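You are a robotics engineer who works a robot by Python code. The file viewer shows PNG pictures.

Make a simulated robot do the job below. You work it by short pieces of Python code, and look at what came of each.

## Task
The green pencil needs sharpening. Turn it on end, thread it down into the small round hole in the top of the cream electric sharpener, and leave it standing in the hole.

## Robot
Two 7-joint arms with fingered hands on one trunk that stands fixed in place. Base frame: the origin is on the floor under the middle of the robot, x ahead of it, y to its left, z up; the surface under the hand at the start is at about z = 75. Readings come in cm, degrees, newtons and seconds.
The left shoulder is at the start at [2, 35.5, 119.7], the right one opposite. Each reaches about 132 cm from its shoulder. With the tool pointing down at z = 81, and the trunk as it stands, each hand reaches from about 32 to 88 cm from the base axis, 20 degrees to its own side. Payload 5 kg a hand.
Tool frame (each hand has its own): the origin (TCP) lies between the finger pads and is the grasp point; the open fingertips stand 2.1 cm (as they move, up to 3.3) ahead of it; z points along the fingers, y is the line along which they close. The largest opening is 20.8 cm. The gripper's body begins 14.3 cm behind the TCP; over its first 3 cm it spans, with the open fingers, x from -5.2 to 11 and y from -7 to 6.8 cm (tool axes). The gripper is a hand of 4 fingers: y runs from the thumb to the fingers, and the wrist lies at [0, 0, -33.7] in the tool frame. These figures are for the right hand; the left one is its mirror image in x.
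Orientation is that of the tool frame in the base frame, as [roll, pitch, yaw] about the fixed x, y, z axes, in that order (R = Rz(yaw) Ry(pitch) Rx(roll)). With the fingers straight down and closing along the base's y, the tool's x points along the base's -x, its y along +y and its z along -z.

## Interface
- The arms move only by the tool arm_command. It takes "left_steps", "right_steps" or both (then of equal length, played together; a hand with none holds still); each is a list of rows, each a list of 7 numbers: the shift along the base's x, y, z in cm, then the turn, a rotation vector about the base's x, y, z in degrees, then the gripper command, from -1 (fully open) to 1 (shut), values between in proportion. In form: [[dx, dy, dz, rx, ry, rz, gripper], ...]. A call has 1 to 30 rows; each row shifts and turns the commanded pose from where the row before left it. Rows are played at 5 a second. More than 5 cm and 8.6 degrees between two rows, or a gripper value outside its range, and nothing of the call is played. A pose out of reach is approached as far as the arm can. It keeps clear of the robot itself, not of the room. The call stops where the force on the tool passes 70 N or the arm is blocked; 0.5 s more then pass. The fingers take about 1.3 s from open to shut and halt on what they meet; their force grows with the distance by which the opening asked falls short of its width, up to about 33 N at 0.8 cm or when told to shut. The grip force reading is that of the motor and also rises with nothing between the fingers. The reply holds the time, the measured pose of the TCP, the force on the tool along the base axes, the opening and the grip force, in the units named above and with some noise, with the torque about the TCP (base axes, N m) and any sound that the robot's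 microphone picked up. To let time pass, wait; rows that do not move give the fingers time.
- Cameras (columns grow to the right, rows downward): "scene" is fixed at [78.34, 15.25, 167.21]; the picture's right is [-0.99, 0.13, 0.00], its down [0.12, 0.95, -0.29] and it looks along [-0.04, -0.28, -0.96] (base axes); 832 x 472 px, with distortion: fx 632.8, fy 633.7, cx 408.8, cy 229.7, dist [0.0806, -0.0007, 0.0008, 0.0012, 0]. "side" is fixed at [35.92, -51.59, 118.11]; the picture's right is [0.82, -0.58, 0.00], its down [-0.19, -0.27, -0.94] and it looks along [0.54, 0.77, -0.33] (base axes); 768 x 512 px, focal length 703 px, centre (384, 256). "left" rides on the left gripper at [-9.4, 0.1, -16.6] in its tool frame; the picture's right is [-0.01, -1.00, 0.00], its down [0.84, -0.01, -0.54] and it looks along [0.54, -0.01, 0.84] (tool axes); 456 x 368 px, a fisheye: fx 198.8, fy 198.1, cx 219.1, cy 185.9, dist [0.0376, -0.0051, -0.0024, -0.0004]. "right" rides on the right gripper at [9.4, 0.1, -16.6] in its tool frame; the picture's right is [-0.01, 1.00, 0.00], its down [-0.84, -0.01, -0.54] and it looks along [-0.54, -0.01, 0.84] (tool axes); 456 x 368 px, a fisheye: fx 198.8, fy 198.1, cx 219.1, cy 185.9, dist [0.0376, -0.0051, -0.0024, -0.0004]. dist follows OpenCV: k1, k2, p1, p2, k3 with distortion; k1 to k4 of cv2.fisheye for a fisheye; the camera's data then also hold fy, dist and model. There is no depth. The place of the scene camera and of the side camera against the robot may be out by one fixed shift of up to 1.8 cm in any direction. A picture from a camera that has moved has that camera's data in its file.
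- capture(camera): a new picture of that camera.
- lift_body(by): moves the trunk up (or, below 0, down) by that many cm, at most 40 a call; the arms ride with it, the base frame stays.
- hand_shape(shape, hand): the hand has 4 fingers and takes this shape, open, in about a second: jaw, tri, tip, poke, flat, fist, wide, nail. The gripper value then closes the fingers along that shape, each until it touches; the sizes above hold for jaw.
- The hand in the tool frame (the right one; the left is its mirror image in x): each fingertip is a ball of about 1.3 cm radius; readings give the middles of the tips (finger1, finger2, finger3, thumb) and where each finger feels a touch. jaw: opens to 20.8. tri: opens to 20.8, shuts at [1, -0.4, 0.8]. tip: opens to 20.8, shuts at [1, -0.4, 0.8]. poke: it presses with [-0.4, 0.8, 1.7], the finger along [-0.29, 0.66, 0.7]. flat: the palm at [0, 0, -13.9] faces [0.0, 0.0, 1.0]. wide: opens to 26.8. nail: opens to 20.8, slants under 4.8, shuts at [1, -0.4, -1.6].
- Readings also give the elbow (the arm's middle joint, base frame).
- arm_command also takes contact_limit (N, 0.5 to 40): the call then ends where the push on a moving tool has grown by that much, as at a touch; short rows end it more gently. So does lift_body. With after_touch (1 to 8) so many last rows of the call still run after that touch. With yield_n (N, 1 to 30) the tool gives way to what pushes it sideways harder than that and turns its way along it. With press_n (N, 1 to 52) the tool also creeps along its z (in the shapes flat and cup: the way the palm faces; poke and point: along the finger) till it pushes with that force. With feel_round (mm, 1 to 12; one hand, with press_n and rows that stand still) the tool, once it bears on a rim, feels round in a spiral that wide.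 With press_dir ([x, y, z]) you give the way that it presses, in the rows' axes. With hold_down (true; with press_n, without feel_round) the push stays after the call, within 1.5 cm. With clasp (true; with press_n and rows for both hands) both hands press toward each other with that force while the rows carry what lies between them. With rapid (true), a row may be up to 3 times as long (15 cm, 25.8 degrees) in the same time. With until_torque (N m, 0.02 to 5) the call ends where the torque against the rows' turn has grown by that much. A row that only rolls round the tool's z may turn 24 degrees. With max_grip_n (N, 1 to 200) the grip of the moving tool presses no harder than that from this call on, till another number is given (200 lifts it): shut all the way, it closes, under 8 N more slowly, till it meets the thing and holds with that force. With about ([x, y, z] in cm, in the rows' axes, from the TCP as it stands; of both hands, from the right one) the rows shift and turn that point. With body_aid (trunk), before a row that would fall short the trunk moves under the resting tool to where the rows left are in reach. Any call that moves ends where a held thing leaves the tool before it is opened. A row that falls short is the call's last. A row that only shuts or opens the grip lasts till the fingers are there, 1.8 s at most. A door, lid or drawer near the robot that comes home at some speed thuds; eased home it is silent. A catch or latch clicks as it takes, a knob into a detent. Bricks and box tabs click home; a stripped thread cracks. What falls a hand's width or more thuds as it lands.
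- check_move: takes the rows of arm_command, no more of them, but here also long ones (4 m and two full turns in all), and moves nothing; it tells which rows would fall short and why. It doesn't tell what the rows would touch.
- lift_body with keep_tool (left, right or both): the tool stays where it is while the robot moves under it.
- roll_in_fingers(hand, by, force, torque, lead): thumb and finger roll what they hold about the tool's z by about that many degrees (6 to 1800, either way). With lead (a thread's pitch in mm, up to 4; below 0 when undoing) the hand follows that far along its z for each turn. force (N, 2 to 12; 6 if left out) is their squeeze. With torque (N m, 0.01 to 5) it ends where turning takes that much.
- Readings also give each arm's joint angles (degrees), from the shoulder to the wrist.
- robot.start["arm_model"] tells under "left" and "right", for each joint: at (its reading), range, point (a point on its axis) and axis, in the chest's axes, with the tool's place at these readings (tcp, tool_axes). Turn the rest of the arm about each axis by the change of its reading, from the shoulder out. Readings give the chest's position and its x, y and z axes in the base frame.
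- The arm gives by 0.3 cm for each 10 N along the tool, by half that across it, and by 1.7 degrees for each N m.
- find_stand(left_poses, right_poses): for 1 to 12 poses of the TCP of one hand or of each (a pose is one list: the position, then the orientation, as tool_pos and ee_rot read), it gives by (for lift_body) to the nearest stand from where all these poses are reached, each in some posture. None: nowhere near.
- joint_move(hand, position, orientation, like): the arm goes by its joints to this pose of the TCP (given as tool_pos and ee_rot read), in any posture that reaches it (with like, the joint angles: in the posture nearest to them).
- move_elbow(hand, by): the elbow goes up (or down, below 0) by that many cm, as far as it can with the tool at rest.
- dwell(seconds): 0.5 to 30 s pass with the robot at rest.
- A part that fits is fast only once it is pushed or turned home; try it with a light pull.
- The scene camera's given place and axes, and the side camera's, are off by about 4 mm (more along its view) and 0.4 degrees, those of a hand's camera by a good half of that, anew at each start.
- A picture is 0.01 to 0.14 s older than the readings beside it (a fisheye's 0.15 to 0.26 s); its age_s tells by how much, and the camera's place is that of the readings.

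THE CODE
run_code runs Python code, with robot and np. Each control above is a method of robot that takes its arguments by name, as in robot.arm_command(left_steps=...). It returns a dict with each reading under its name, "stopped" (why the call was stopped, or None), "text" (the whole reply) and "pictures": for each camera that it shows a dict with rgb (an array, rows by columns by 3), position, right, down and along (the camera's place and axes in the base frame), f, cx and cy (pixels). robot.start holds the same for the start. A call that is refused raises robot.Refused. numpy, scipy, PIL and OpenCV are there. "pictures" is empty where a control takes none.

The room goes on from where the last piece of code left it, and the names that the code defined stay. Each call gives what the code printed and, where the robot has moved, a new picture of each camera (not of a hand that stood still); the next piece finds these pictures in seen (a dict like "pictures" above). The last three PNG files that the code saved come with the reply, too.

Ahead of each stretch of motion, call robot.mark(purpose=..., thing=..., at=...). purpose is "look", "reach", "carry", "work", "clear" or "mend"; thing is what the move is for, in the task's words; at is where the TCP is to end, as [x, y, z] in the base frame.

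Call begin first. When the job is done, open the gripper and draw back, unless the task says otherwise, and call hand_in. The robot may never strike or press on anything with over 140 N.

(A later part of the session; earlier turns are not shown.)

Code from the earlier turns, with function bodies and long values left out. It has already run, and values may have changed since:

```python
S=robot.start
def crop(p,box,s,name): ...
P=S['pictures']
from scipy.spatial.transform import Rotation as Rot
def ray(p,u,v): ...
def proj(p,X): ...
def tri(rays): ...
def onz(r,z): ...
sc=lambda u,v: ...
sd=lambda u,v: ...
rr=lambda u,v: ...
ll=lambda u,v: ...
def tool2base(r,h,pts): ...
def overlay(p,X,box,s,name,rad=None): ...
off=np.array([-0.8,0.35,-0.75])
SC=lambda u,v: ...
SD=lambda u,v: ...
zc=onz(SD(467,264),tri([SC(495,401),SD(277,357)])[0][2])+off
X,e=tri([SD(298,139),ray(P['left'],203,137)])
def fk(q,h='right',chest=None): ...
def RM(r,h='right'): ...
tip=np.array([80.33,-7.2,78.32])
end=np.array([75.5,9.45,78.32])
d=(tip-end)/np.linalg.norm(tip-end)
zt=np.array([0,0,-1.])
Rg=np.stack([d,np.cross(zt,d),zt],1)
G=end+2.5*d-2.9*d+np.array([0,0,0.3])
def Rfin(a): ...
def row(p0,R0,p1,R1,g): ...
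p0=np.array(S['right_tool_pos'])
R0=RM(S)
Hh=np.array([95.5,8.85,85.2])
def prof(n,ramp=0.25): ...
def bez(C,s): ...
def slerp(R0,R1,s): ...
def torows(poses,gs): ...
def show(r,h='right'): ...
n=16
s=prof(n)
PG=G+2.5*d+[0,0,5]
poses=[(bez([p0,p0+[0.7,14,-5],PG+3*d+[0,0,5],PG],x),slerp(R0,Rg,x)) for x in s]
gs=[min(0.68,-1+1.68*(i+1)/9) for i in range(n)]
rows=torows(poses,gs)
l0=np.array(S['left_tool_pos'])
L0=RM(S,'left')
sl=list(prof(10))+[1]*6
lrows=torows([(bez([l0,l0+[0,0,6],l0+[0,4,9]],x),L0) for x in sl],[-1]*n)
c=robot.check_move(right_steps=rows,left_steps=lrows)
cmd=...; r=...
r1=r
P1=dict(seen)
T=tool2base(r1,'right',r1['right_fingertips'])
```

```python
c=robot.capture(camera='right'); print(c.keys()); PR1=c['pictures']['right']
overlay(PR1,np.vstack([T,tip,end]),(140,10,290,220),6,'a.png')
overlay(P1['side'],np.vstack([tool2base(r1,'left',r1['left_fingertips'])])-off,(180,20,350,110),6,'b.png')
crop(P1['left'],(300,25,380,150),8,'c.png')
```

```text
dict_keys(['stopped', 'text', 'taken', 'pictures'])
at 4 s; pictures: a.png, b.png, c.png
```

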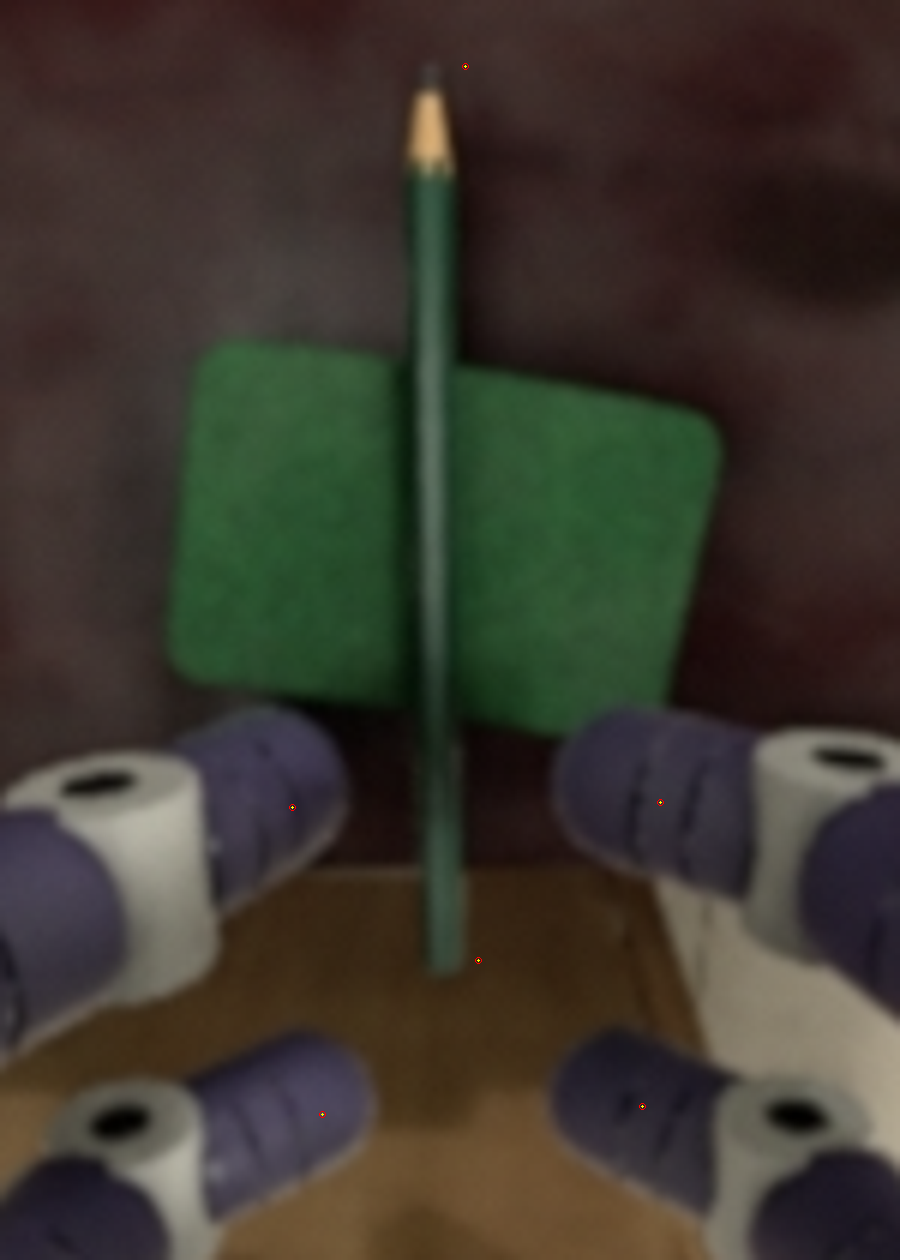

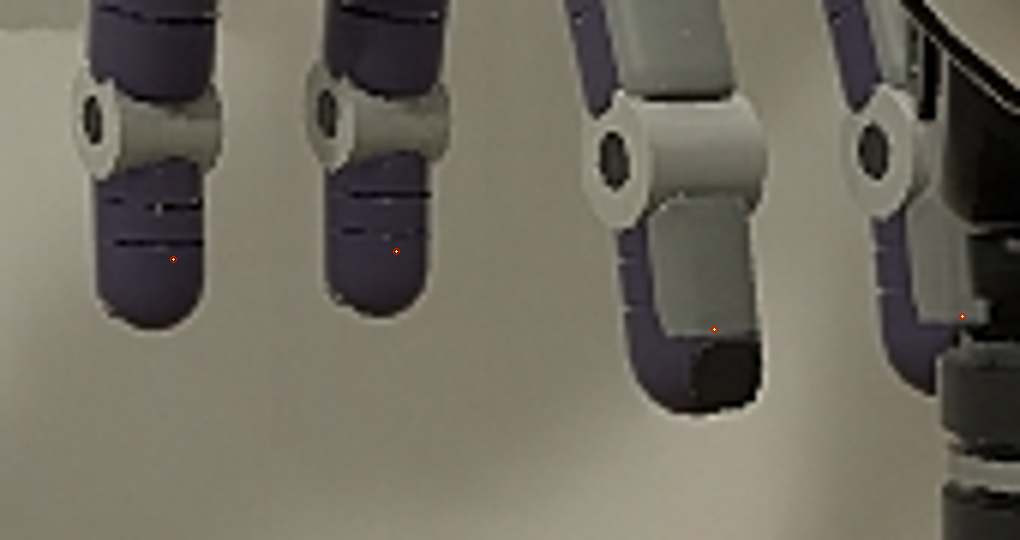

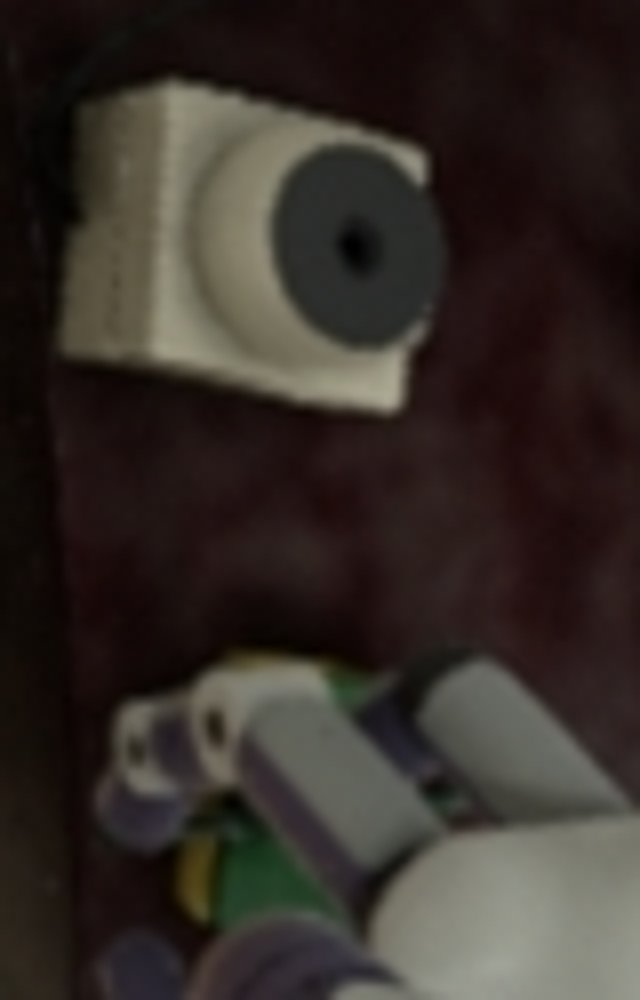

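```python
from scipy.optimize import least_squares
def px(box,s,u,v): return (box[0]+(u+.5)/s-.5, box[1]+(v+.5)/s-.5)
obs=[] # (camname, pic, point name or xyz, uv, sigma)
def add(cn,pic,box,s,dct,sig=0.7):
    for k,uv in (dct.items() if isinstance(dct,dict) else dct): obs.append((cn,pic,k,px(box,s,*uv),sig))
add('scene',P['scene'],(200,230),4,{'tip':(676,110),'cone':(694,157),'end':(862,553),'hole':(228,609),'sh1':(360,456),'sh2':(112,505),'sh3':(398,735)})
add('side',P['side'],(340,250),5,{'tip':(770,830),'cone':(682,800),'end':(120,578),'hole':(786,134),'sh1':(800,358),'sh2':(1010,270),'sh3':(548,252)})
add('right',P['right'],(260,90),7,{'cone':(214,378),'end':(613,314)})
add('left',P['left'],(290,10),7,{'cone':(541,857),'end':(165,901),'hole':(449,266),'sh1':(488,443),'sh3':(228,385)})
add('left',P1['left'],(300,25),8,{'hole':(359,245),'sh1':(400,408),'sh3':(157,358)})
add('right',PR1,(140,10),6,{'tip':(430,64),'cone':(431,170),'end':(444,970)})
add('right',PR1,(10,80),8,{'hole':(205,612),'sh1':(545,236),'sh2':(150,232),'sh3':(556,778)})
T0r=tool2base(S,'right',S['right_fingertips']);T0l=tool2base(S,'left',S['left_fingertips']);T1l=tool2base(r1,'left',r1['left_fingertips'])
add('side',P['side'],(180,60),3,[(T0r[0],(822,462)),(T0r[1],(973,425)),(T0l[0],(122,225)),(T0l[1],(236,213))],1.0)
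add('side',P1['side'],(180,20),6,[(T1l[0],(151,274)),(T1l[1],(378,265)),(T1l[2],(692,349))],1.0)
add('side',P1['side'],(290,250),5,[(T[3],(632,438))],1.0)
add('right',PR1,(140,10),6,[(T[3],(270,785)),(T[0],(630,783)),(T[2],(305,1098)),(T[1],(620,1095))],1.2)
names=['tip','cone','end','hole','sh1','sh2','sh3']; cams=['scene','side','right','left']
X0={'tip':tip,'cone':tip-2.2*d,'end':end,'hole':Hh,'sh1':np.array([92,4.2,81.7]),'sh2':np.array([100,4.8,81.7]),'sh3':np.array([91.3,13,81.7])}
def corr(cn,pic,x):
    i=cams.index(cn); c=x[3+6*i:9+6*i]; q=dict(pic)
    B=np.stack([pic['right'],pic['down'],pic['along']],1)
    B2=B@Rot.from_rotvec(np.radians(c[3:])).as_matrix()
    q['position']=pic['position']+B@c[:3]+(x[:3] if i<2 else 0)
    q['right'],q['down'],q['along']=B2.T
    return q
def res(x):
    out=[x[:3]/1.0]
    for i in range(4):
        k=1 if i<2 else 0.6
        out+= [x[3+6*i:6+6*i]/(k*np.array([.3,.3,.5])), x[6+6*i:9+6*i]/(0.3*k)]
    X={n:x[27+3*j:30+3*j] for j,n in enumerate(names)}
    for cn,pic,k,uv,sg in obs:
        out.append((proj(corr(cn,pic,x),X[k] if isinstance(k,str) else k)[0]-uv)/sg)
    out.append([(X['tip'][2]-X['end'][2])/0.05,(X['cone'][2]-X['end'][2])/0.05])
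    return np.concatenate(out)
x0=np.concatenate([np.zeros(27)]+[X0[n] for n in names])
sol=least_squares(res,x0,loss='soft_l1'); xs=sol.x
cov=np.linalg.inv(sol.jac.T@sol.jac); sg=np.sqrt(np.diag(cov))
print('shift',xs[:3]); 
for i,cn in enumerate(cams): print(cn,xs[3+6*i:9+6*i])
XX={n:xs[27+3*j:30+3*j] for j,n in enumerate(names)}
for j,n in enumerate(names): print(n,XX[n],sg[27+3*j:30+3*j])
print(res(xs)[27:-2].reshape(-1,2).T)
q=corr('right',PR1,xs)
print('sponge edge',onz(ray(q,*px((140,10),6,438,717)),XX['end'][2]-0.38))
```

```text
shift [-0.74  0.8  -0.38]
scene [ 0.01 -0.03 -0.37 -0.02  0.12  0.23]
side [-0.06  0.14  0.18  0.07  0.39 -0.01]
right [ 0.35  0.23  0.32 -0.07  0.15 -0.01]
left [-0.03  0.01  0.07  0.02 -0.02 -0.02]
tip [80.4  -6.7  78.67] [0.09 0.09 0.14]
cone [79.85 -4.83 78.66] [0.08 0.08 0.14]
end [75.72  9.78 78.67] [0.08 0.11 0.14]
hole [95.78  9.16 85.45] [0.14 0.11 0.14]
sh1 [91.98  4.49 81.91] [0.13 0.1  0.16]
sh2 [100.05   5.08  82.08] [0.18 0.12 0.18]
sh3 [91.42 13.13 81.88] [0.13 0.13 0.16]
[[ -0.45   0.68   1.04  -0.3   -0.2    0.25  -0.68  -0.59   0.85   0.54
   -0.25  -0.23   0.2    0.17  -0.02   0.17   0.28   0.19   0.01  -0.87
   -0.26   0.35   0.    -0.04  -0.12   0.19  -0.02   0.17  -0.64   0.08
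    7.96  -0.15  -0.84  36.89 -38.    37.26 -37.9    0.81  -0.29  -0.72
    1.08  -1.02   0.28]
 [ -0.33   0.17   1.79   0.23  -0.5    0.51  -4.02   0.11  -0.28   0.06
   -0.1    0.28  -0.3   -0.05   0.17   0.12   0.06   0.19   0.61   1.27
   -0.09  -0.43  -0.39  -1.48  -0.11   0.33  -0.89  -0.23   0.13  -0.45
    1.88  -0.22   0.6   -4.94   2.67  -1.53   1.25  -0.49   0.72   0.45
   -0.17   0.35  -0.22]]
sponge edge [77.16  4.79 78.29]
at 4 s; pictures: none, as the robot has not moved
```

```python
def swap(i,j):
    a,b=list(obs[i]),list(obs[j]); a[2],b[2]=b[2],a[2]; obs[i],obs[j]=tuple(a),tuple(b)
swap(33,34);swap(35,36); del obs[30]; del obs[6]
sol=least_squares(res,x0,loss='soft_l1'); xs=sol.x
cov=np.linalg.inv(sol.jac.T@sol.jac); sg=np.sqrt(np.diag(cov))
print('shift',xs[:3]); 
for i,cn in enumerate(cams): print(cn,xs[3+6*i:9+6*i])
XX={n:xs[27+3*j:30+3*j] for j,n in enumerate(names)}
for j,n in enumerate(names): print(n,XX[n],sg[27+3*j:30+3*j])
print(res(xs)[27:-2].reshape(-1,2).T)
q=corr('right',PR1,xs)
print('sponge edge',onz(ray(q,*px((140,10),6,438,717)),XX['end'][2]-0.38))
```

```text
shift [-0.71  0.75 -0.37]
scene [ 0.05 -0.02 -0.49 -0.04  0.14  0.14]
side [-0.02  0.16  0.22  0.1   0.31  0.03]
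right [ 0.35  0.24  0.31 -0.06  0.15  0.01]
left [-0.01  0.03  0.12  0.01 -0.   -0.02]
tip [80.39 -6.69 78.7 ] [0.09 0.09 0.14]
cone [79.83 -4.82 78.69] [0.08 0.09 0.14]
end [75.7   9.79 78.7 ] [0.08 0.11 0.13]
hole [95.75  9.17 85.48] [0.14 0.11 0.14]
sh1 [91.94  4.49 81.94] [0.13 0.1  0.16]
sh2 [100.03   5.11  82.08] [0.18 0.12 0.18]
sh3 [91.29 13.09 81.95] [0.15 0.13 0.16]
[[-0.63  0.47  0.59 -0.32 -0.22  0.2  -0.49  0.96  0.66 -0.16 -0.13  0.34
  -0.1   0.06  0.26  0.29  0.09 -0.08 -0.89 -0.    0.25 -0.04  0.15  0.
   0.33  0.17  0.34 -0.46  0.21 -0.33 -0.93  0.29 -0.82  0.2  -0.31  0.89
  -0.06 -0.71  1.07 -1.01  0.28]
 [-0.37  0.11  1.64 -0.21 -0.88  0.25  0.06 -0.31  0.12 -0.08  0.26 -0.25
   0.03  0.11  0.02 -0.06  0.1   0.36  1.13  0.52 -0.62 -0.52 -0.98 -0.
   0.43 -0.68  0.09  0.35 -0.09 -0.14  0.65 -0.97 -0.61  0.15  0.33 -0.21
   0.92  0.4  -0.23  0.31 -0.28]]
sponge edge [77.16  4.79 78.32]
at 4 s; pictures: none, as the robot has not moved
```

```python
tip,end=XX['tip'],XX['end']; Hh=XX['hole']
d=tip-end; d[2]=0; d/=np.linalg.norm(d)
Rg=np.stack([d,np.cross(zt,d),zt],1)
G=end+(2.8-2.9)*d+[0,0,0.75]; print(G)
pc,Rc=np.array(r1['right_tool_pos']),RM(r1)
def cur(r): return np.array(r['right_tool_pos']),RM(r)
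poses=[(bez([cmd[0],G+[0,0,3],G],x),slerp(cmd[1],Rg,x)) for x in prof(6)]
rows=torows(poses,[0.68,0.68,0.70,0.72,0.74,0.76])
robot.mark(purpose='reach',thing='green pencil',at=[float(x) for x in G])
r=robot.arm_command(right_steps=rows); show(r); cmd=(G.copy(),Rg.copy()); r2=r
T=tool2base(r,'right',r['right_fingertips']); print(T)
ps=robot.capture(camera='side')['pictures']['side']; pr=robot.capture(camera='right')['pictures']['right']
overlay(corr('side',ps,xs),np.vstack([T,tip,end]),(300,300,450,420),7,'a.png')
overlay(corr('right',pr,xs),np.vstack([T,tip,end]),(150,70,280,220),7,'b.png')
```

```text
[75.67  9.89 79.45]
rows 6 max step 1.06 0.06
stopped None
time 5.5
right_tool_pos [75.66, 9.72, 79.55]
right_ee_rot [180.0, -0.1, -73.8]
right_wrist_force [0.4, -0.1, -0.2]
right_moment [0.03, 0.0, -0.03]
right_finger_gap 2.43
right_finger_force 0.0
right_shape jaw
right_fingertips [[2.87, 2.37, 0.78], [-2.84, 2.37, 0.77], [-2.97, -2.42, 0.82], [2.86, -2.51, 0.8]]
right_joint angles [99.6, -3.8, -115.0, 64.7, -69.5, 71.7, 46.8]
right_elbow [52.13, -28.61, 126.7]
right joints allow a turn about the tool's z of [130.0, -220.0]
chest position [0.12, -0.12, 119.93]
[[74.19  6.3  78.78]
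 [72.59 11.78 78.78]
 [77.16 13.25 78.72]
 [78.87  7.67 78.75]]
at 6 s; pictures: scene, right, side, a.png, b.png
```

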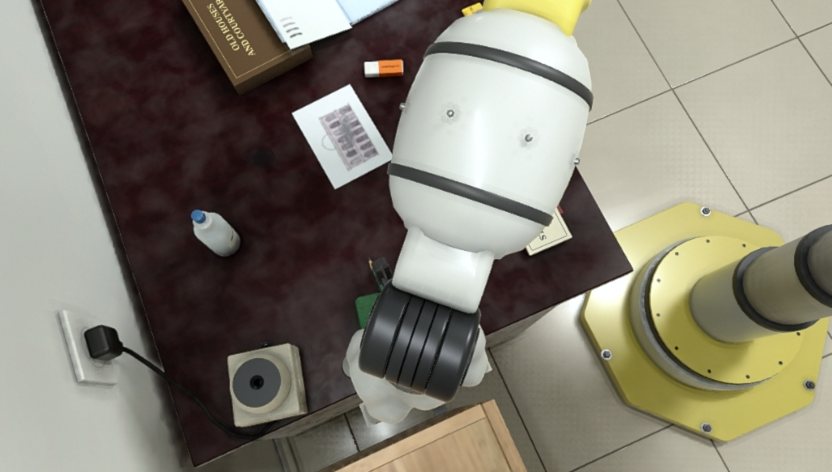

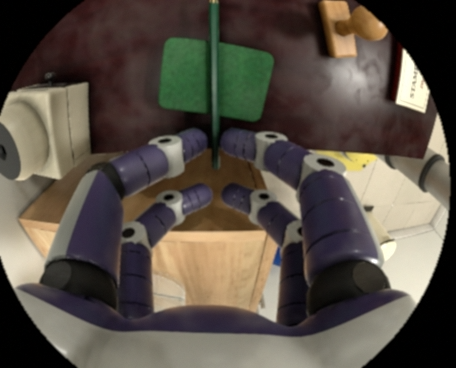

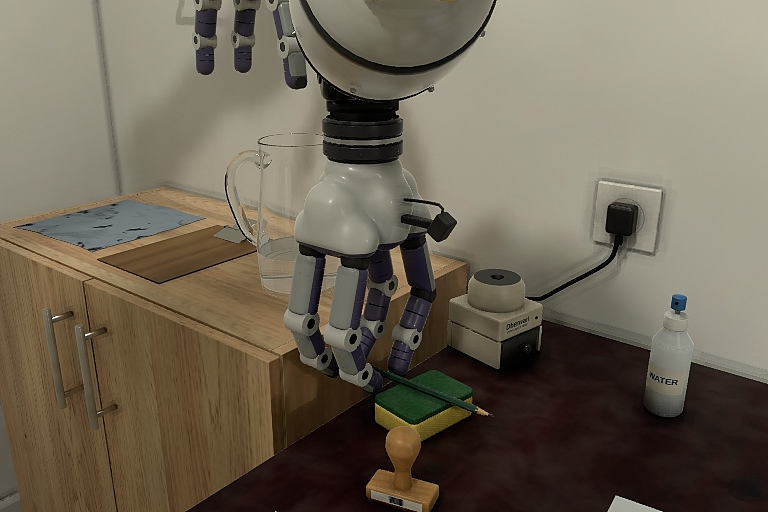

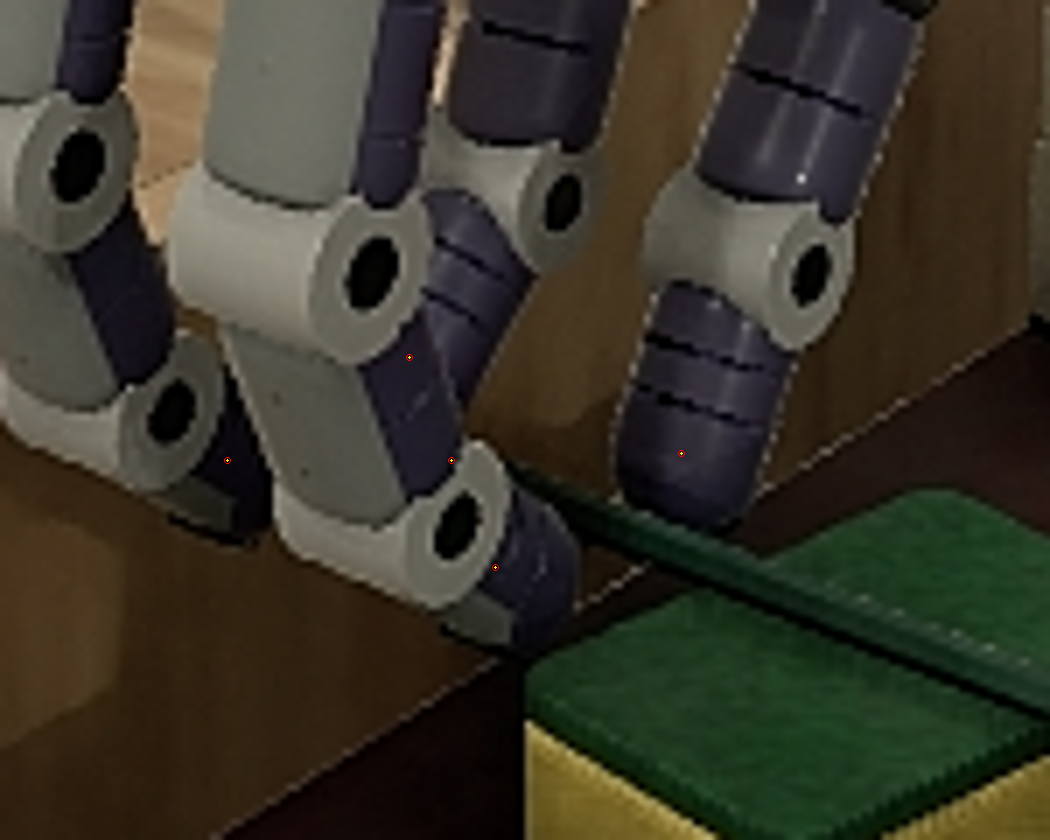

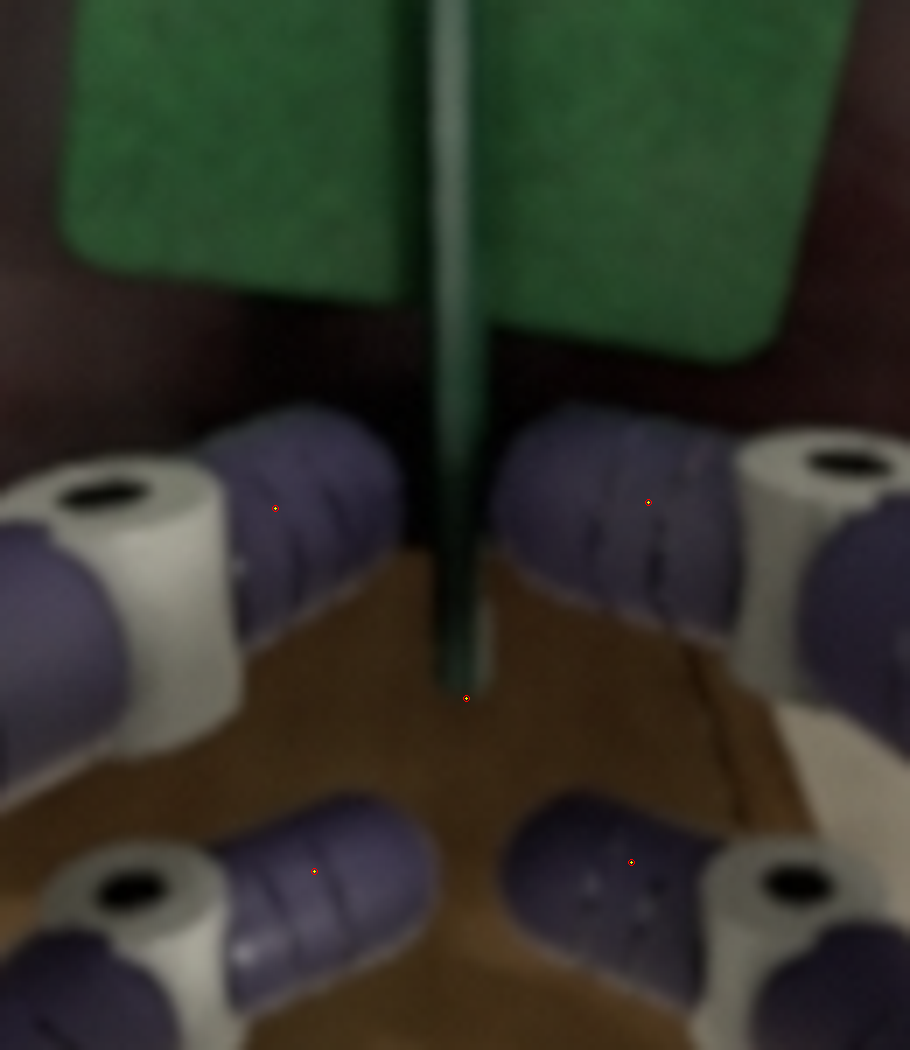

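```python
robot.mark(purpose='reach',thing='green pencil',at=[float(x) for x in G])
r=robot.arm_command(right_steps=[[0,0,0,0,0,0,1]],max_grip_n=18); print(r['text']); r3=r
T=tool2base(r,'right',r['right_fingertips']); print(T)
ps=robot.capture(camera='side')['pictures']['side']; pr=robot.capture(camera='right')['pictures']['right']
overlay(corr('side',ps,xs),np.vstack([T,tip,end]),(300,300,510,440),5,'a.png')
overlay(corr('right',pr,xs),np.vstack([T,tip,end]),(150,0,280,220),5,'b.png')
```

```text
time: 6.8
left_tool_pos: [77.51, 34.74, 110.98]
left_ee_rot: [180.0, 0.0, -176.2]
left_wrist_force: [-0.3, -0.3, 0.2]
left_mean force: [0.17, -0.2, -0.01]
left_moment: [0.04, 0.03, -0.01]
left_finger_gap: 20.81
left_finger_force: 0.1
left_shape: jaw
left_fingertips: [[-2.91, 11.66, 0.84], [2.87, 11.72, 0.77], [2.92, -11.71, 0.8], [-2.94, -11.73, 0.86]]
left_joint angles: [107.2, 38.1, -88.3, 81.0, -78.3, 104.0, -41.7]
left_elbow: [42.3, 64.26, 132.6]
right_tool_pos: [75.62, 9.75, 79.58]
right_ee_rot: [-179.9, 0.0, -73.8]
right_wrist_force: [0.3, -0.1, -0.5]
right_mean force: [0.06, 0.06, 0.21]
right_moment: [0.01, -0.02, 0.02]
right_finger_gap: 0.26
right_finger_force: 11.8
right_shape: jaw
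right_fingertips: [[2.89, 1.59, 0.83], [-2.89, 1.1, 0.87], [-2.89, -1.25, 0.96], [2.92, -1.75, 0.96]]
right_joint angles: [99.6, -3.8, -115.0, 64.7, -69.5, 71.7, 46.8]
right_elbow: [52.13, -28.61, 126.7]
right joints allow a turn about the tool's z of: [130.0, -220.0]
trunk travel left (down, up): [-57.5, 4.6]
chest position: [0.11, -0.12, 119.93]
chest axes: [[1.0, 0.0, -0.0007], [0.0, 1.0, 0.0], [0.0007, 0.0, 1.0]]
[[74.9   6.53 78.75]
 [73.76 12.22 78.71]
 [76.02 12.87 78.62]
 [78.12  7.43 78.62]]
at 7 s; pictures: scene, right, side, a.png, b.png
```

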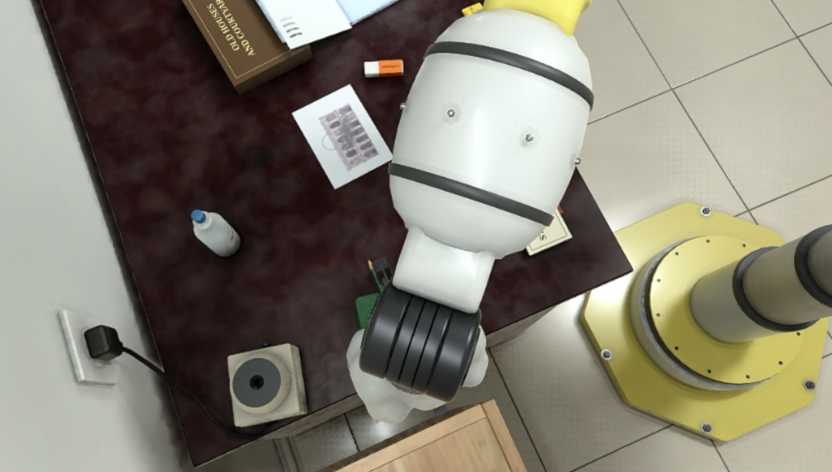

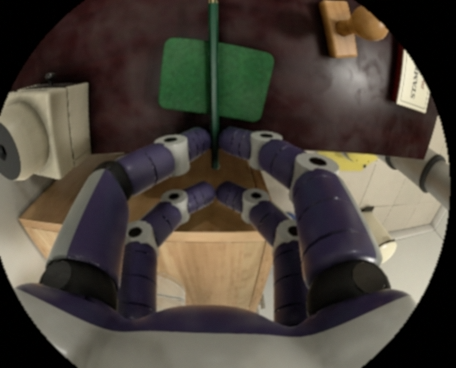

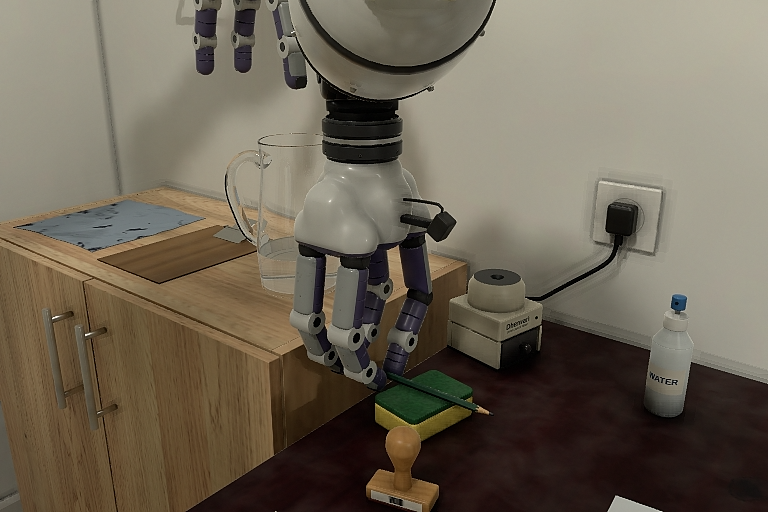

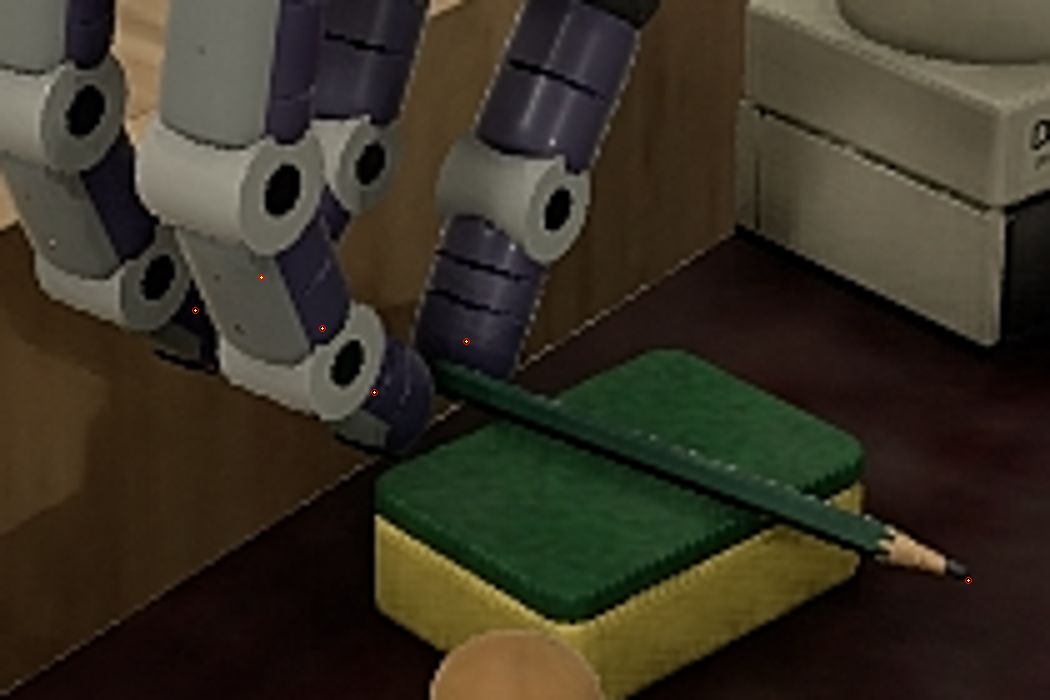

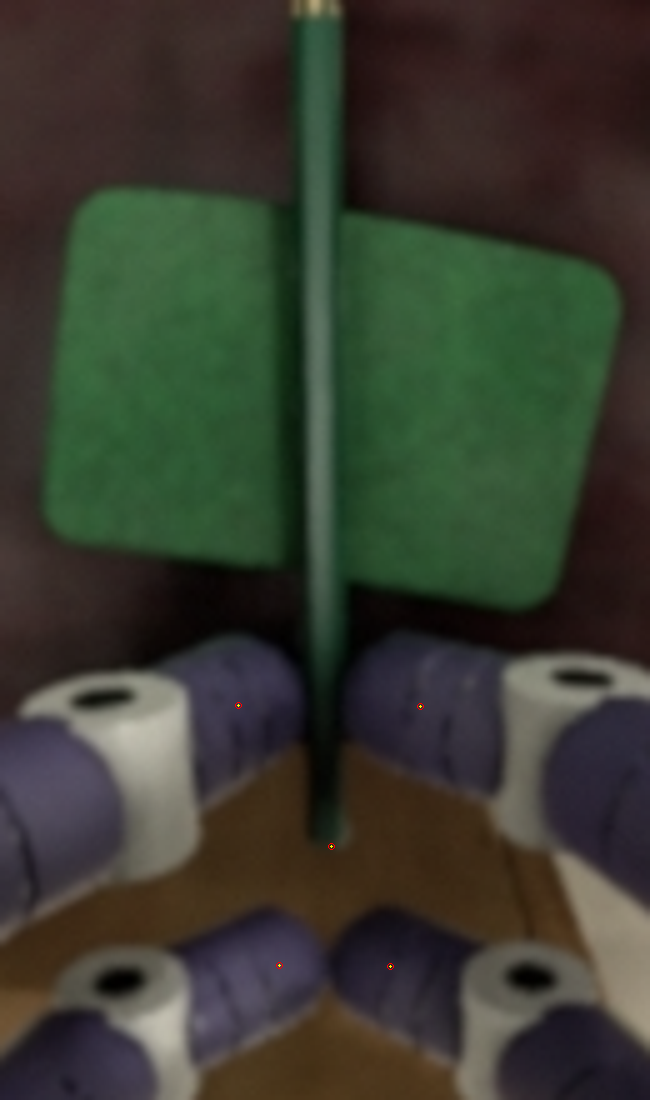

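```python
L1=G+[0.4,-1.0,6]
poses=[(bez([G,G+[0,0,3],L1],x),Rg) for x in prof(6)]
rows=torows(poses,[1]*6)
robot.mark(purpose='carry',thing='green pencil',at=[float(x) for x in L1])
r=robot.arm_command(right_steps=rows); show(r); cmd=(L1.copy(),Rg.copy()); r4=r
ps=robot.capture(camera='side')['pictures']['side']; pr=robot.capture(camera='right')['pictures']['right']
pl=np.array([[0.1,0,0.85],[17.2,0,0.85]])
T=tool2base(r,'right',pl)
overlay(corr('side',ps,xs),T,(300,250,530,440),5,'a.png')
overlay(corr('right',pr,xs),T,(150,0,280,220),5,'b.png')
```

```text
rows 6 max step 1.3 0.0
stopped None
time 8.4
right_tool_pos [76.19, 8.87, 85.51]
right_ee_rot [-179.9, 0.0, -73.8]
right_wrist_force [1.1, -0.3, 0.5]
right_moment [0.03, 0.03, -0.02]
right_finger_gap 0.19
right_finger_force 17.9
right_shape jaw
right_fingertips [[2.94, 1.07, 0.63], [-2.89, 0.82, 0.81], [-2.9, -1.01, 0.74], [2.93, -1.43, 0.85]]
right_touch [[2.9, 0.18, 0.66], None, None, [2.91, -0.5, 0.87]]
right_joint angles [103.2, -2.1, -112.7, 65.8, -67.8, 75.0, 46.1]
right_elbow [51.93, -30.39, 130.14]
right joints allow a turn about the tool's z of [130.0, -220.0]
chest position [0.1, -0.12, 119.93]
at 8 s; pictures: scene, right, side, a.png, b.png
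```

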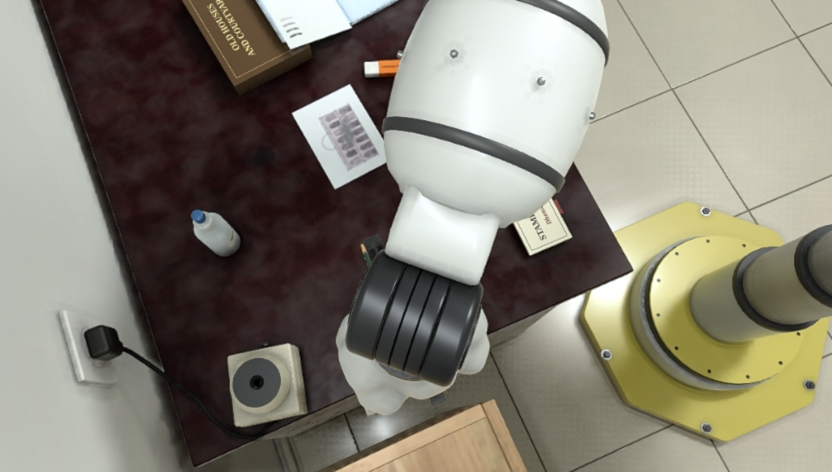

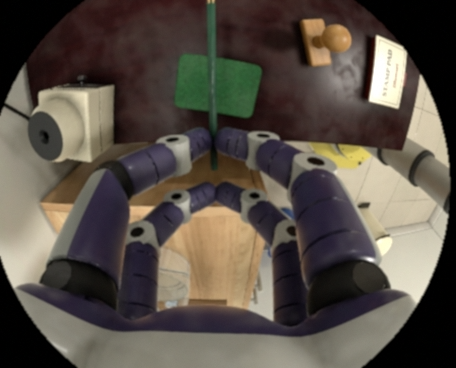

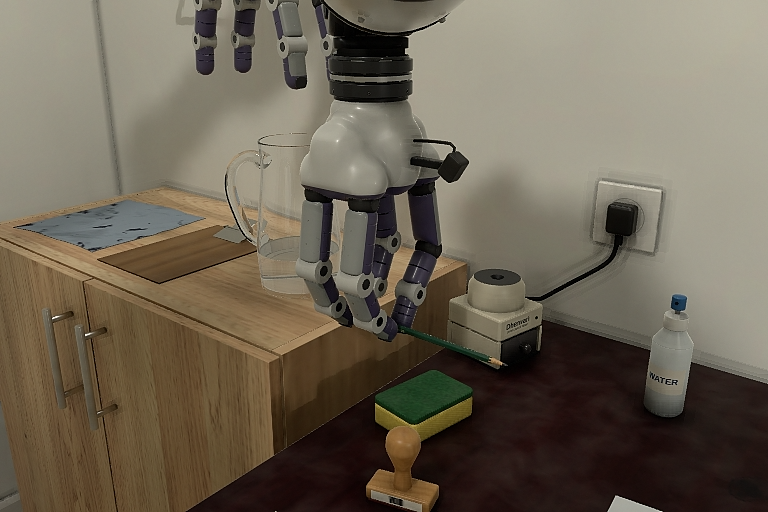

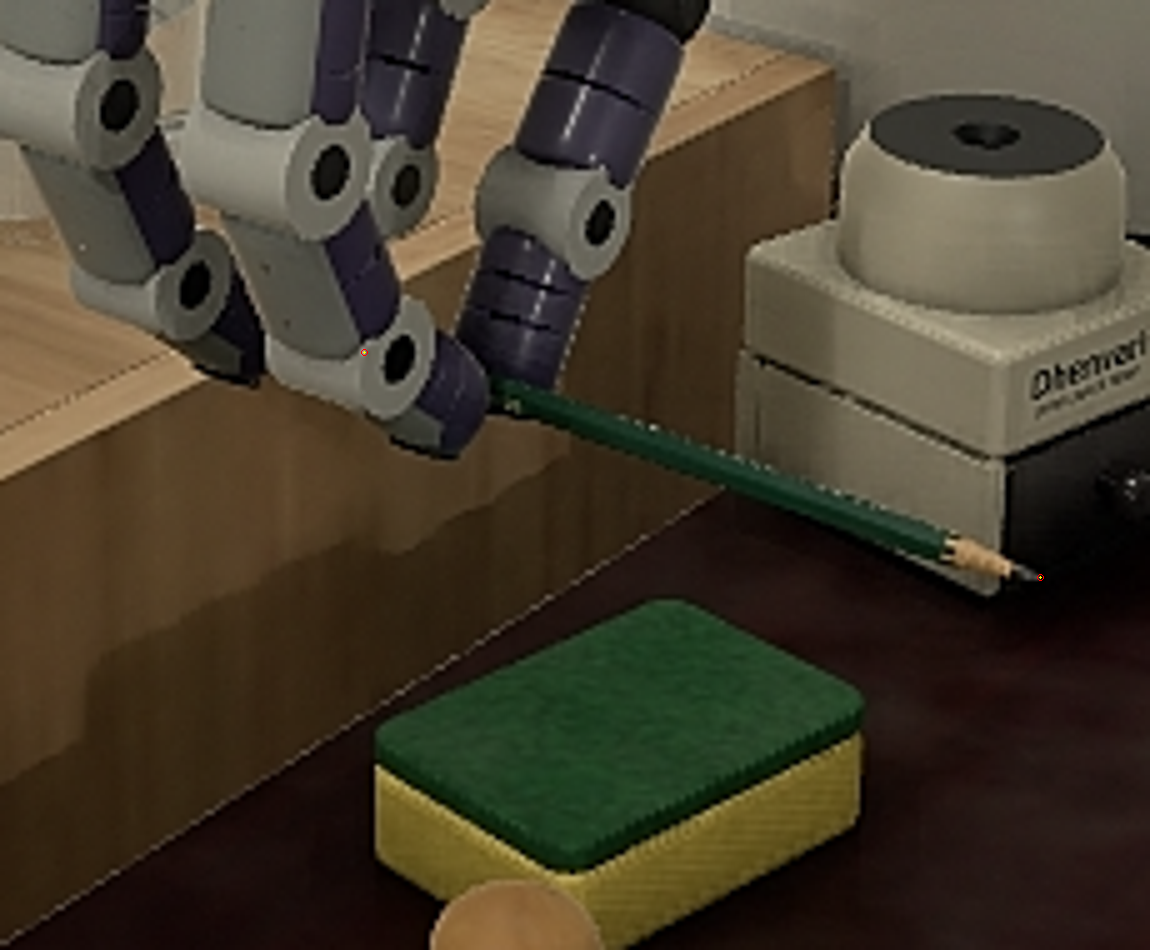

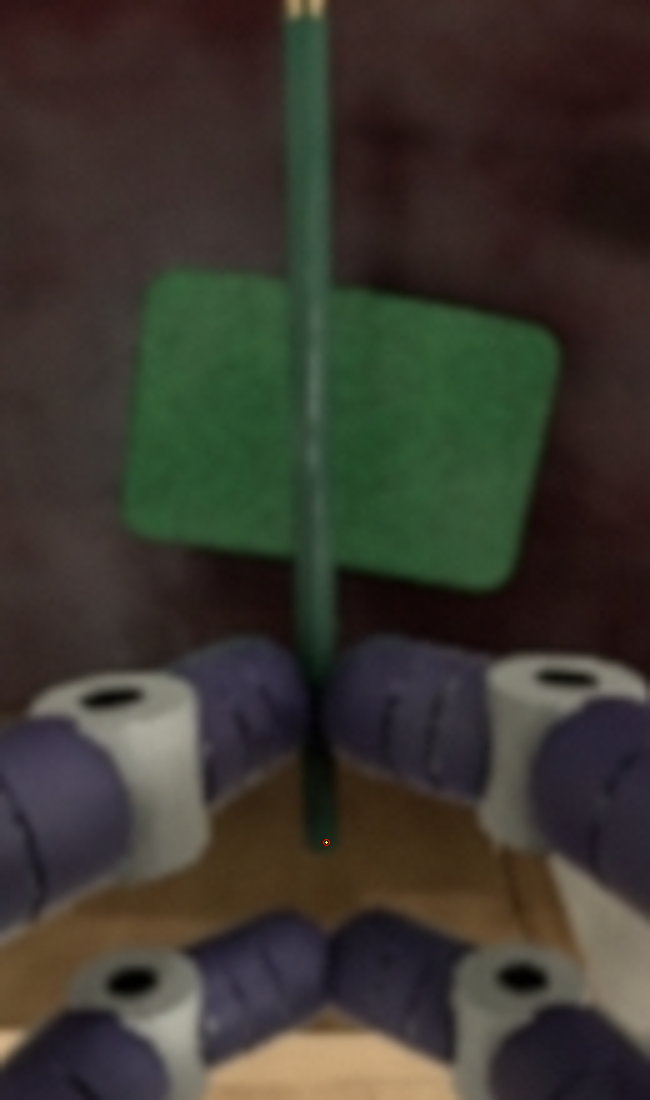

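```python
tipT=np.array([17.2,-0.15,0.85]); endT=np.array([0.05,-0.1,0.8])
Rf=Rfin(70)
A=Hh+[0,0,2.0]-Rf@tipT; print(A)
poses=[(bez([L1,L1+[1,-1,10],A+[-9,-1,1],A],x),slerp(Rg,Rf,x)) for x in prof(17)]
for p,R in poses[::2]: print(p,'tip',p+R@tipT,'cam',p+R@[11,0,-16.6],'wrist',p+R@[0,0,-33.7])
rows=torows(poses,[1]*17)
c=robot.check_move(right_steps=rows); print(c['text'])
if 'every row is in reach' in c['text']:
    robot.mark(purpose='carry',thing='green pencil',at=[float(x) for x in A])
    r=robot.arm_command(right_steps=rows); show(r); cmd=(A.copy(),Rf.copy()); r5=r
    Q={k:robot.capture(camera=k)['pictures'][k] for k in cams}
    T=np.vstack([tool2base(r,'right',[tipT,endT]),Hh])
    overlay(corr('side',Q['side'],xs),T,(440,90,570,300),5,'a.png')
    overlay(corr('scene',Q['scene'],xs),T,(170,310,320,440),7,'b.png')
    overlay(corr('left',Q['left'],xs),T,(310,20,420,110),9,'c.png')
```

```text
[ 95.32   8.43 104.68]
[76.07  8.89 85.45] tip [80.92 -7.61 84.6 ] cam [ 79.08  -1.69 102.05] wrist [ 76.07   8.89 119.15]
[76.29  8.74 87.01] tip [80.73 -7.76 84.8 ] cam [ 78.97  -3.26 102.68] wrist [ 76.16   5.94 120.6 ]
[77.19  8.44 90.34] tip [80.75 -7.62 85.25] cam [ 79.04  -6.27 103.64] wrist [ 76.53  -0.25 122.9 ]
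[79.18  8.14 94.56] tip [81.67 -6.5  85.83] cam [ 79.74  -9.37 104.03] wrist [ 77.34  -7.86 124.16]
[81.91  7.94 98.34] tip [83.5  -4.38 86.41] cam [ 81.06 -11.3  103.42] wrist [ 78.43 -14.39 123.34]
[ 85.23   7.87 101.44] tip [86.13 -1.39 86.94] cam [ 82.91 -11.91 101.84] wrist [ 79.73 -19.39 120.48]
[ 88.95   7.95 103.63] tip [89.44  2.31 87.36] cam [ 85.22 -11.14  99.37] wrist [ 81.19 -22.54 115.72]
[ 92.6    8.17 104.65] tip [92.96  6.18 87.55] cam [87.68 -9.25 96.33] wrist [ 82.66 -23.62 109.81]
[ 94.81   8.37 104.72] tip [95.22  8.61 87.51] cam [89.27 -7.6  94.2 ] wrist [ 83.58 -23.38 105.67]
rows 17 max step 2.35 7.13
every row is in reach
right fingertips at the last pose, as now bent (base frame): [[94.6, 9.3, 101.8], [94.8, 9.3, 107.6], [96.5, 8.6, 107.6], [97.0, 8.5, 101.8]]
stopped None
time 12.3
right_tool_pos [95.14, 8.45, 104.63]
right_ee_rot [-120.0, 89.6, -49.9]
right_wrist_force [0.1, 0.2, -0.4]
right_moment [0.0, 0.0, 0.0]
right_finger_gap 0.24
right_finger_force 17.8
right_shape jaw
right_fingertips [[2.94, 1.07, 0.63], [-2.89, 0.82, 0.81], [-2.9, -1.01, 0.74], [2.93, -1.43, 0.85]]
right_touch [[2.85, 0.17, 0.71], None, None, [2.8, -0.48, 0.84]]
right_joint angles [64.4, 22.3, -62.6, 71.3, -41.2, 29.6, 14.8]
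right_elbow [46.41, -51.96, 100.66]
right joints allow a turn about the tool's z of [220.0, -200.0]
chest position [0.1, -0.12, 119.98]
at 12 s; pictures: scene, right, side, a.png, b.png, c.png
```

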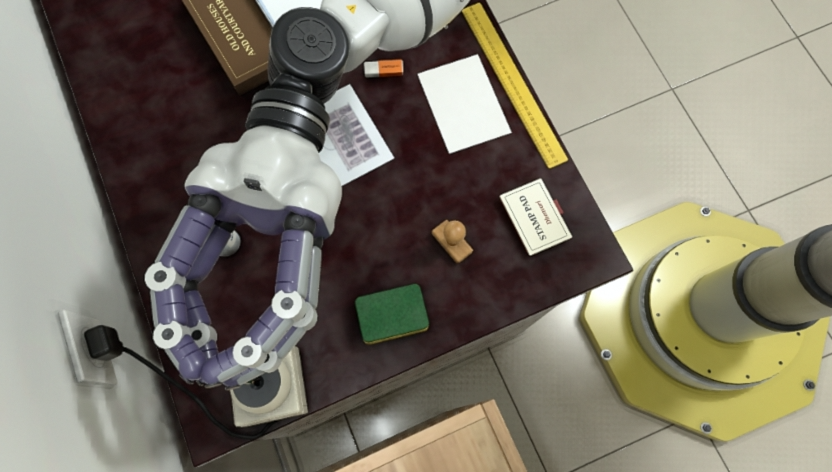

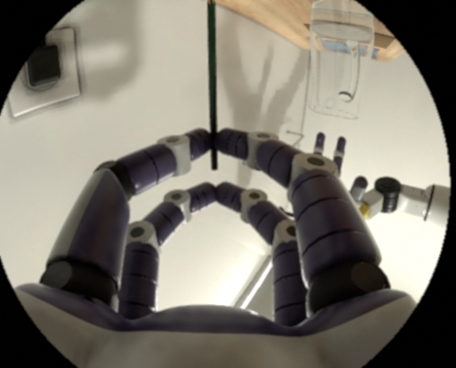

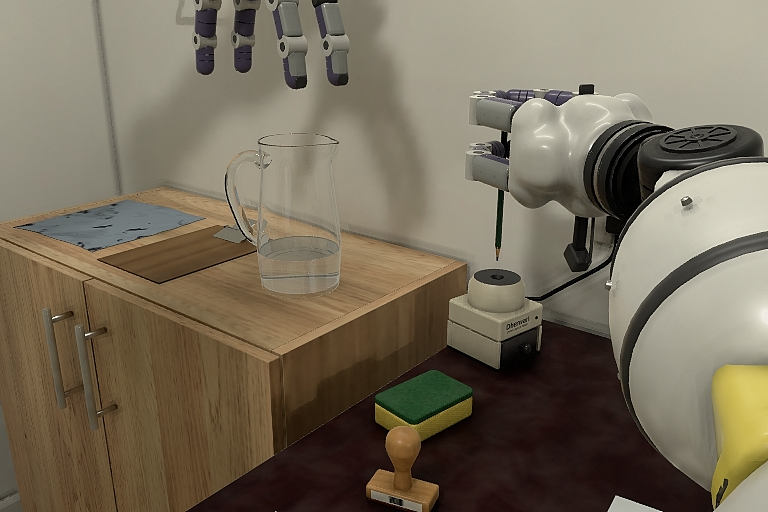

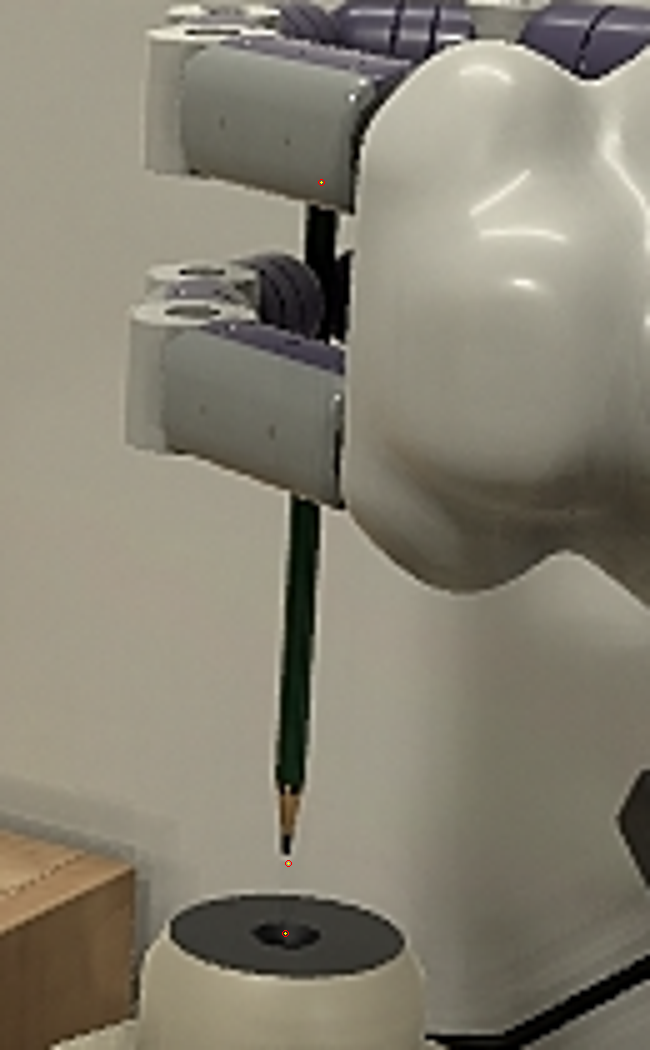

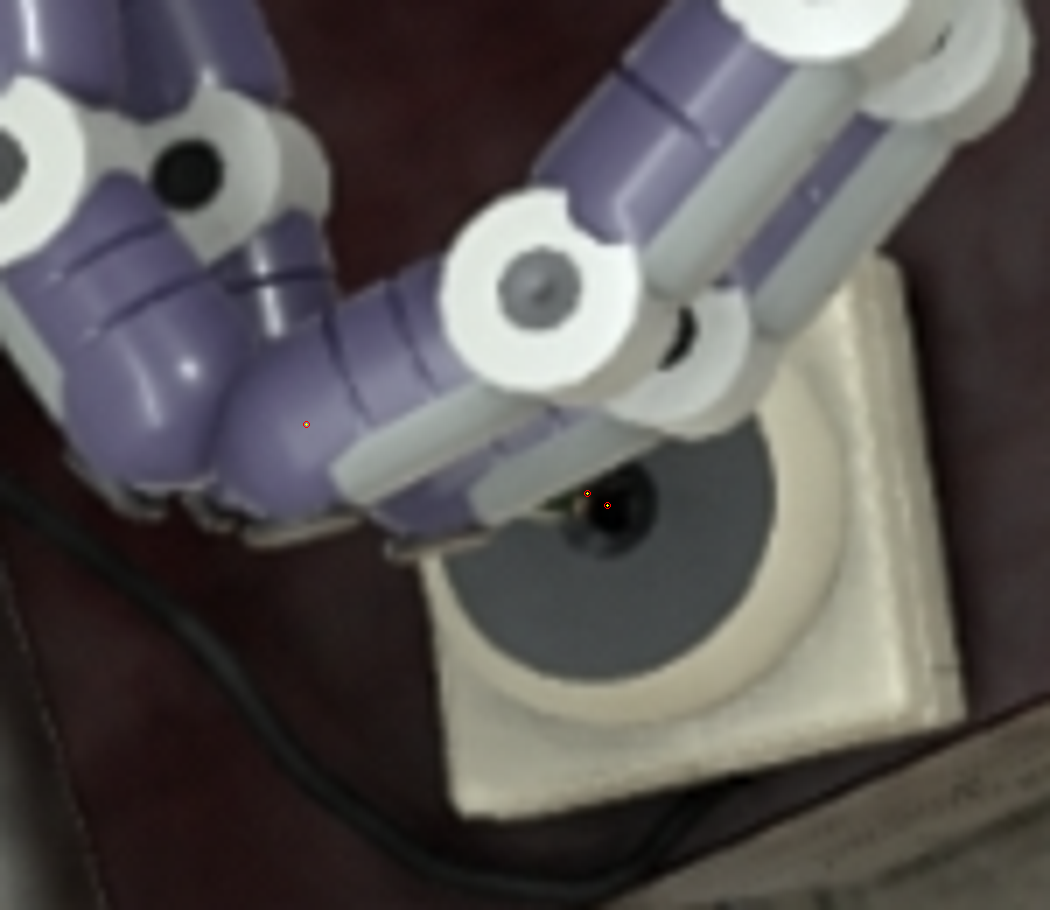

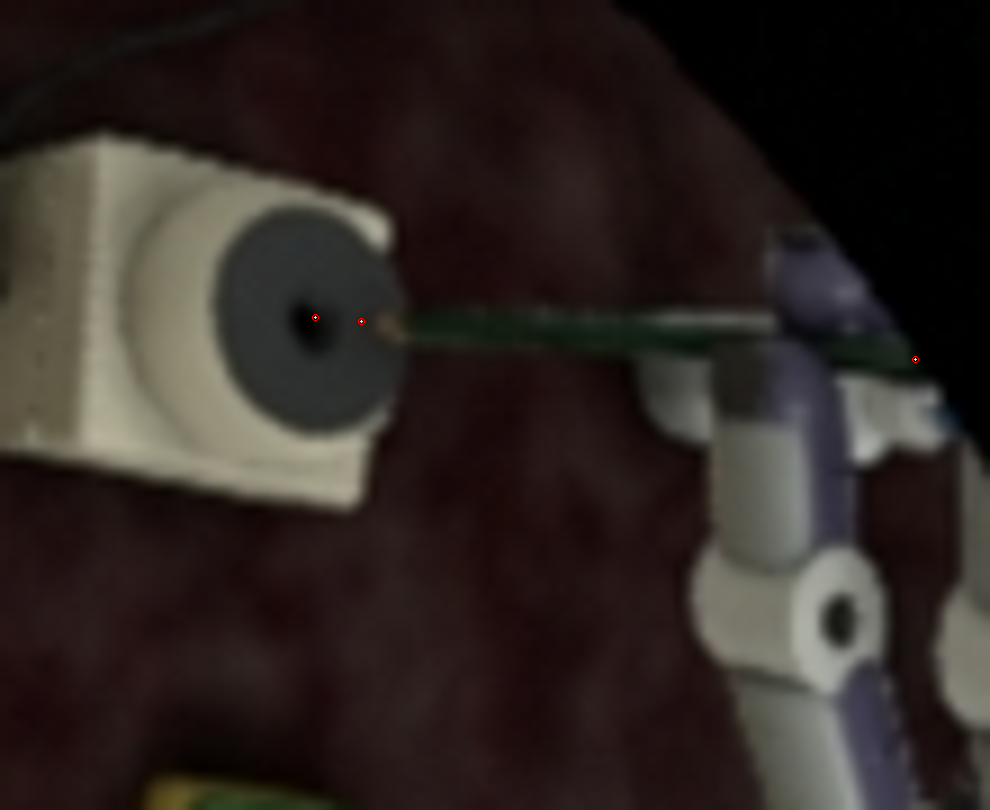

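```python
def avg(k,n=6):
    ps=[robot.capture(camera=k)['pictures'][k] for _ in range(n)]
    q=dict(ps[-1]); q['rgb']=np.mean([p['rgb'] for p in ps],0).astype(np.uint8); return q
def gam(p,g=0.6):
    q=dict(p); q['rgb']=(255*(p['rgb']/255.)**g).astype(np.uint8); return q
Q={k:avg(k) for k in ['scene','side','left']}
crop(gam(Q['scene']),(230,355,286,411),16,'a.png')
crop(gam(Q['left']),(330,38,380,74),20,'b.png')
crop(gam(Q['side']),(468,225,528,290),15,'c.png')
```

```text
at 12 s; pictures: a.png, b.png, c.png
```

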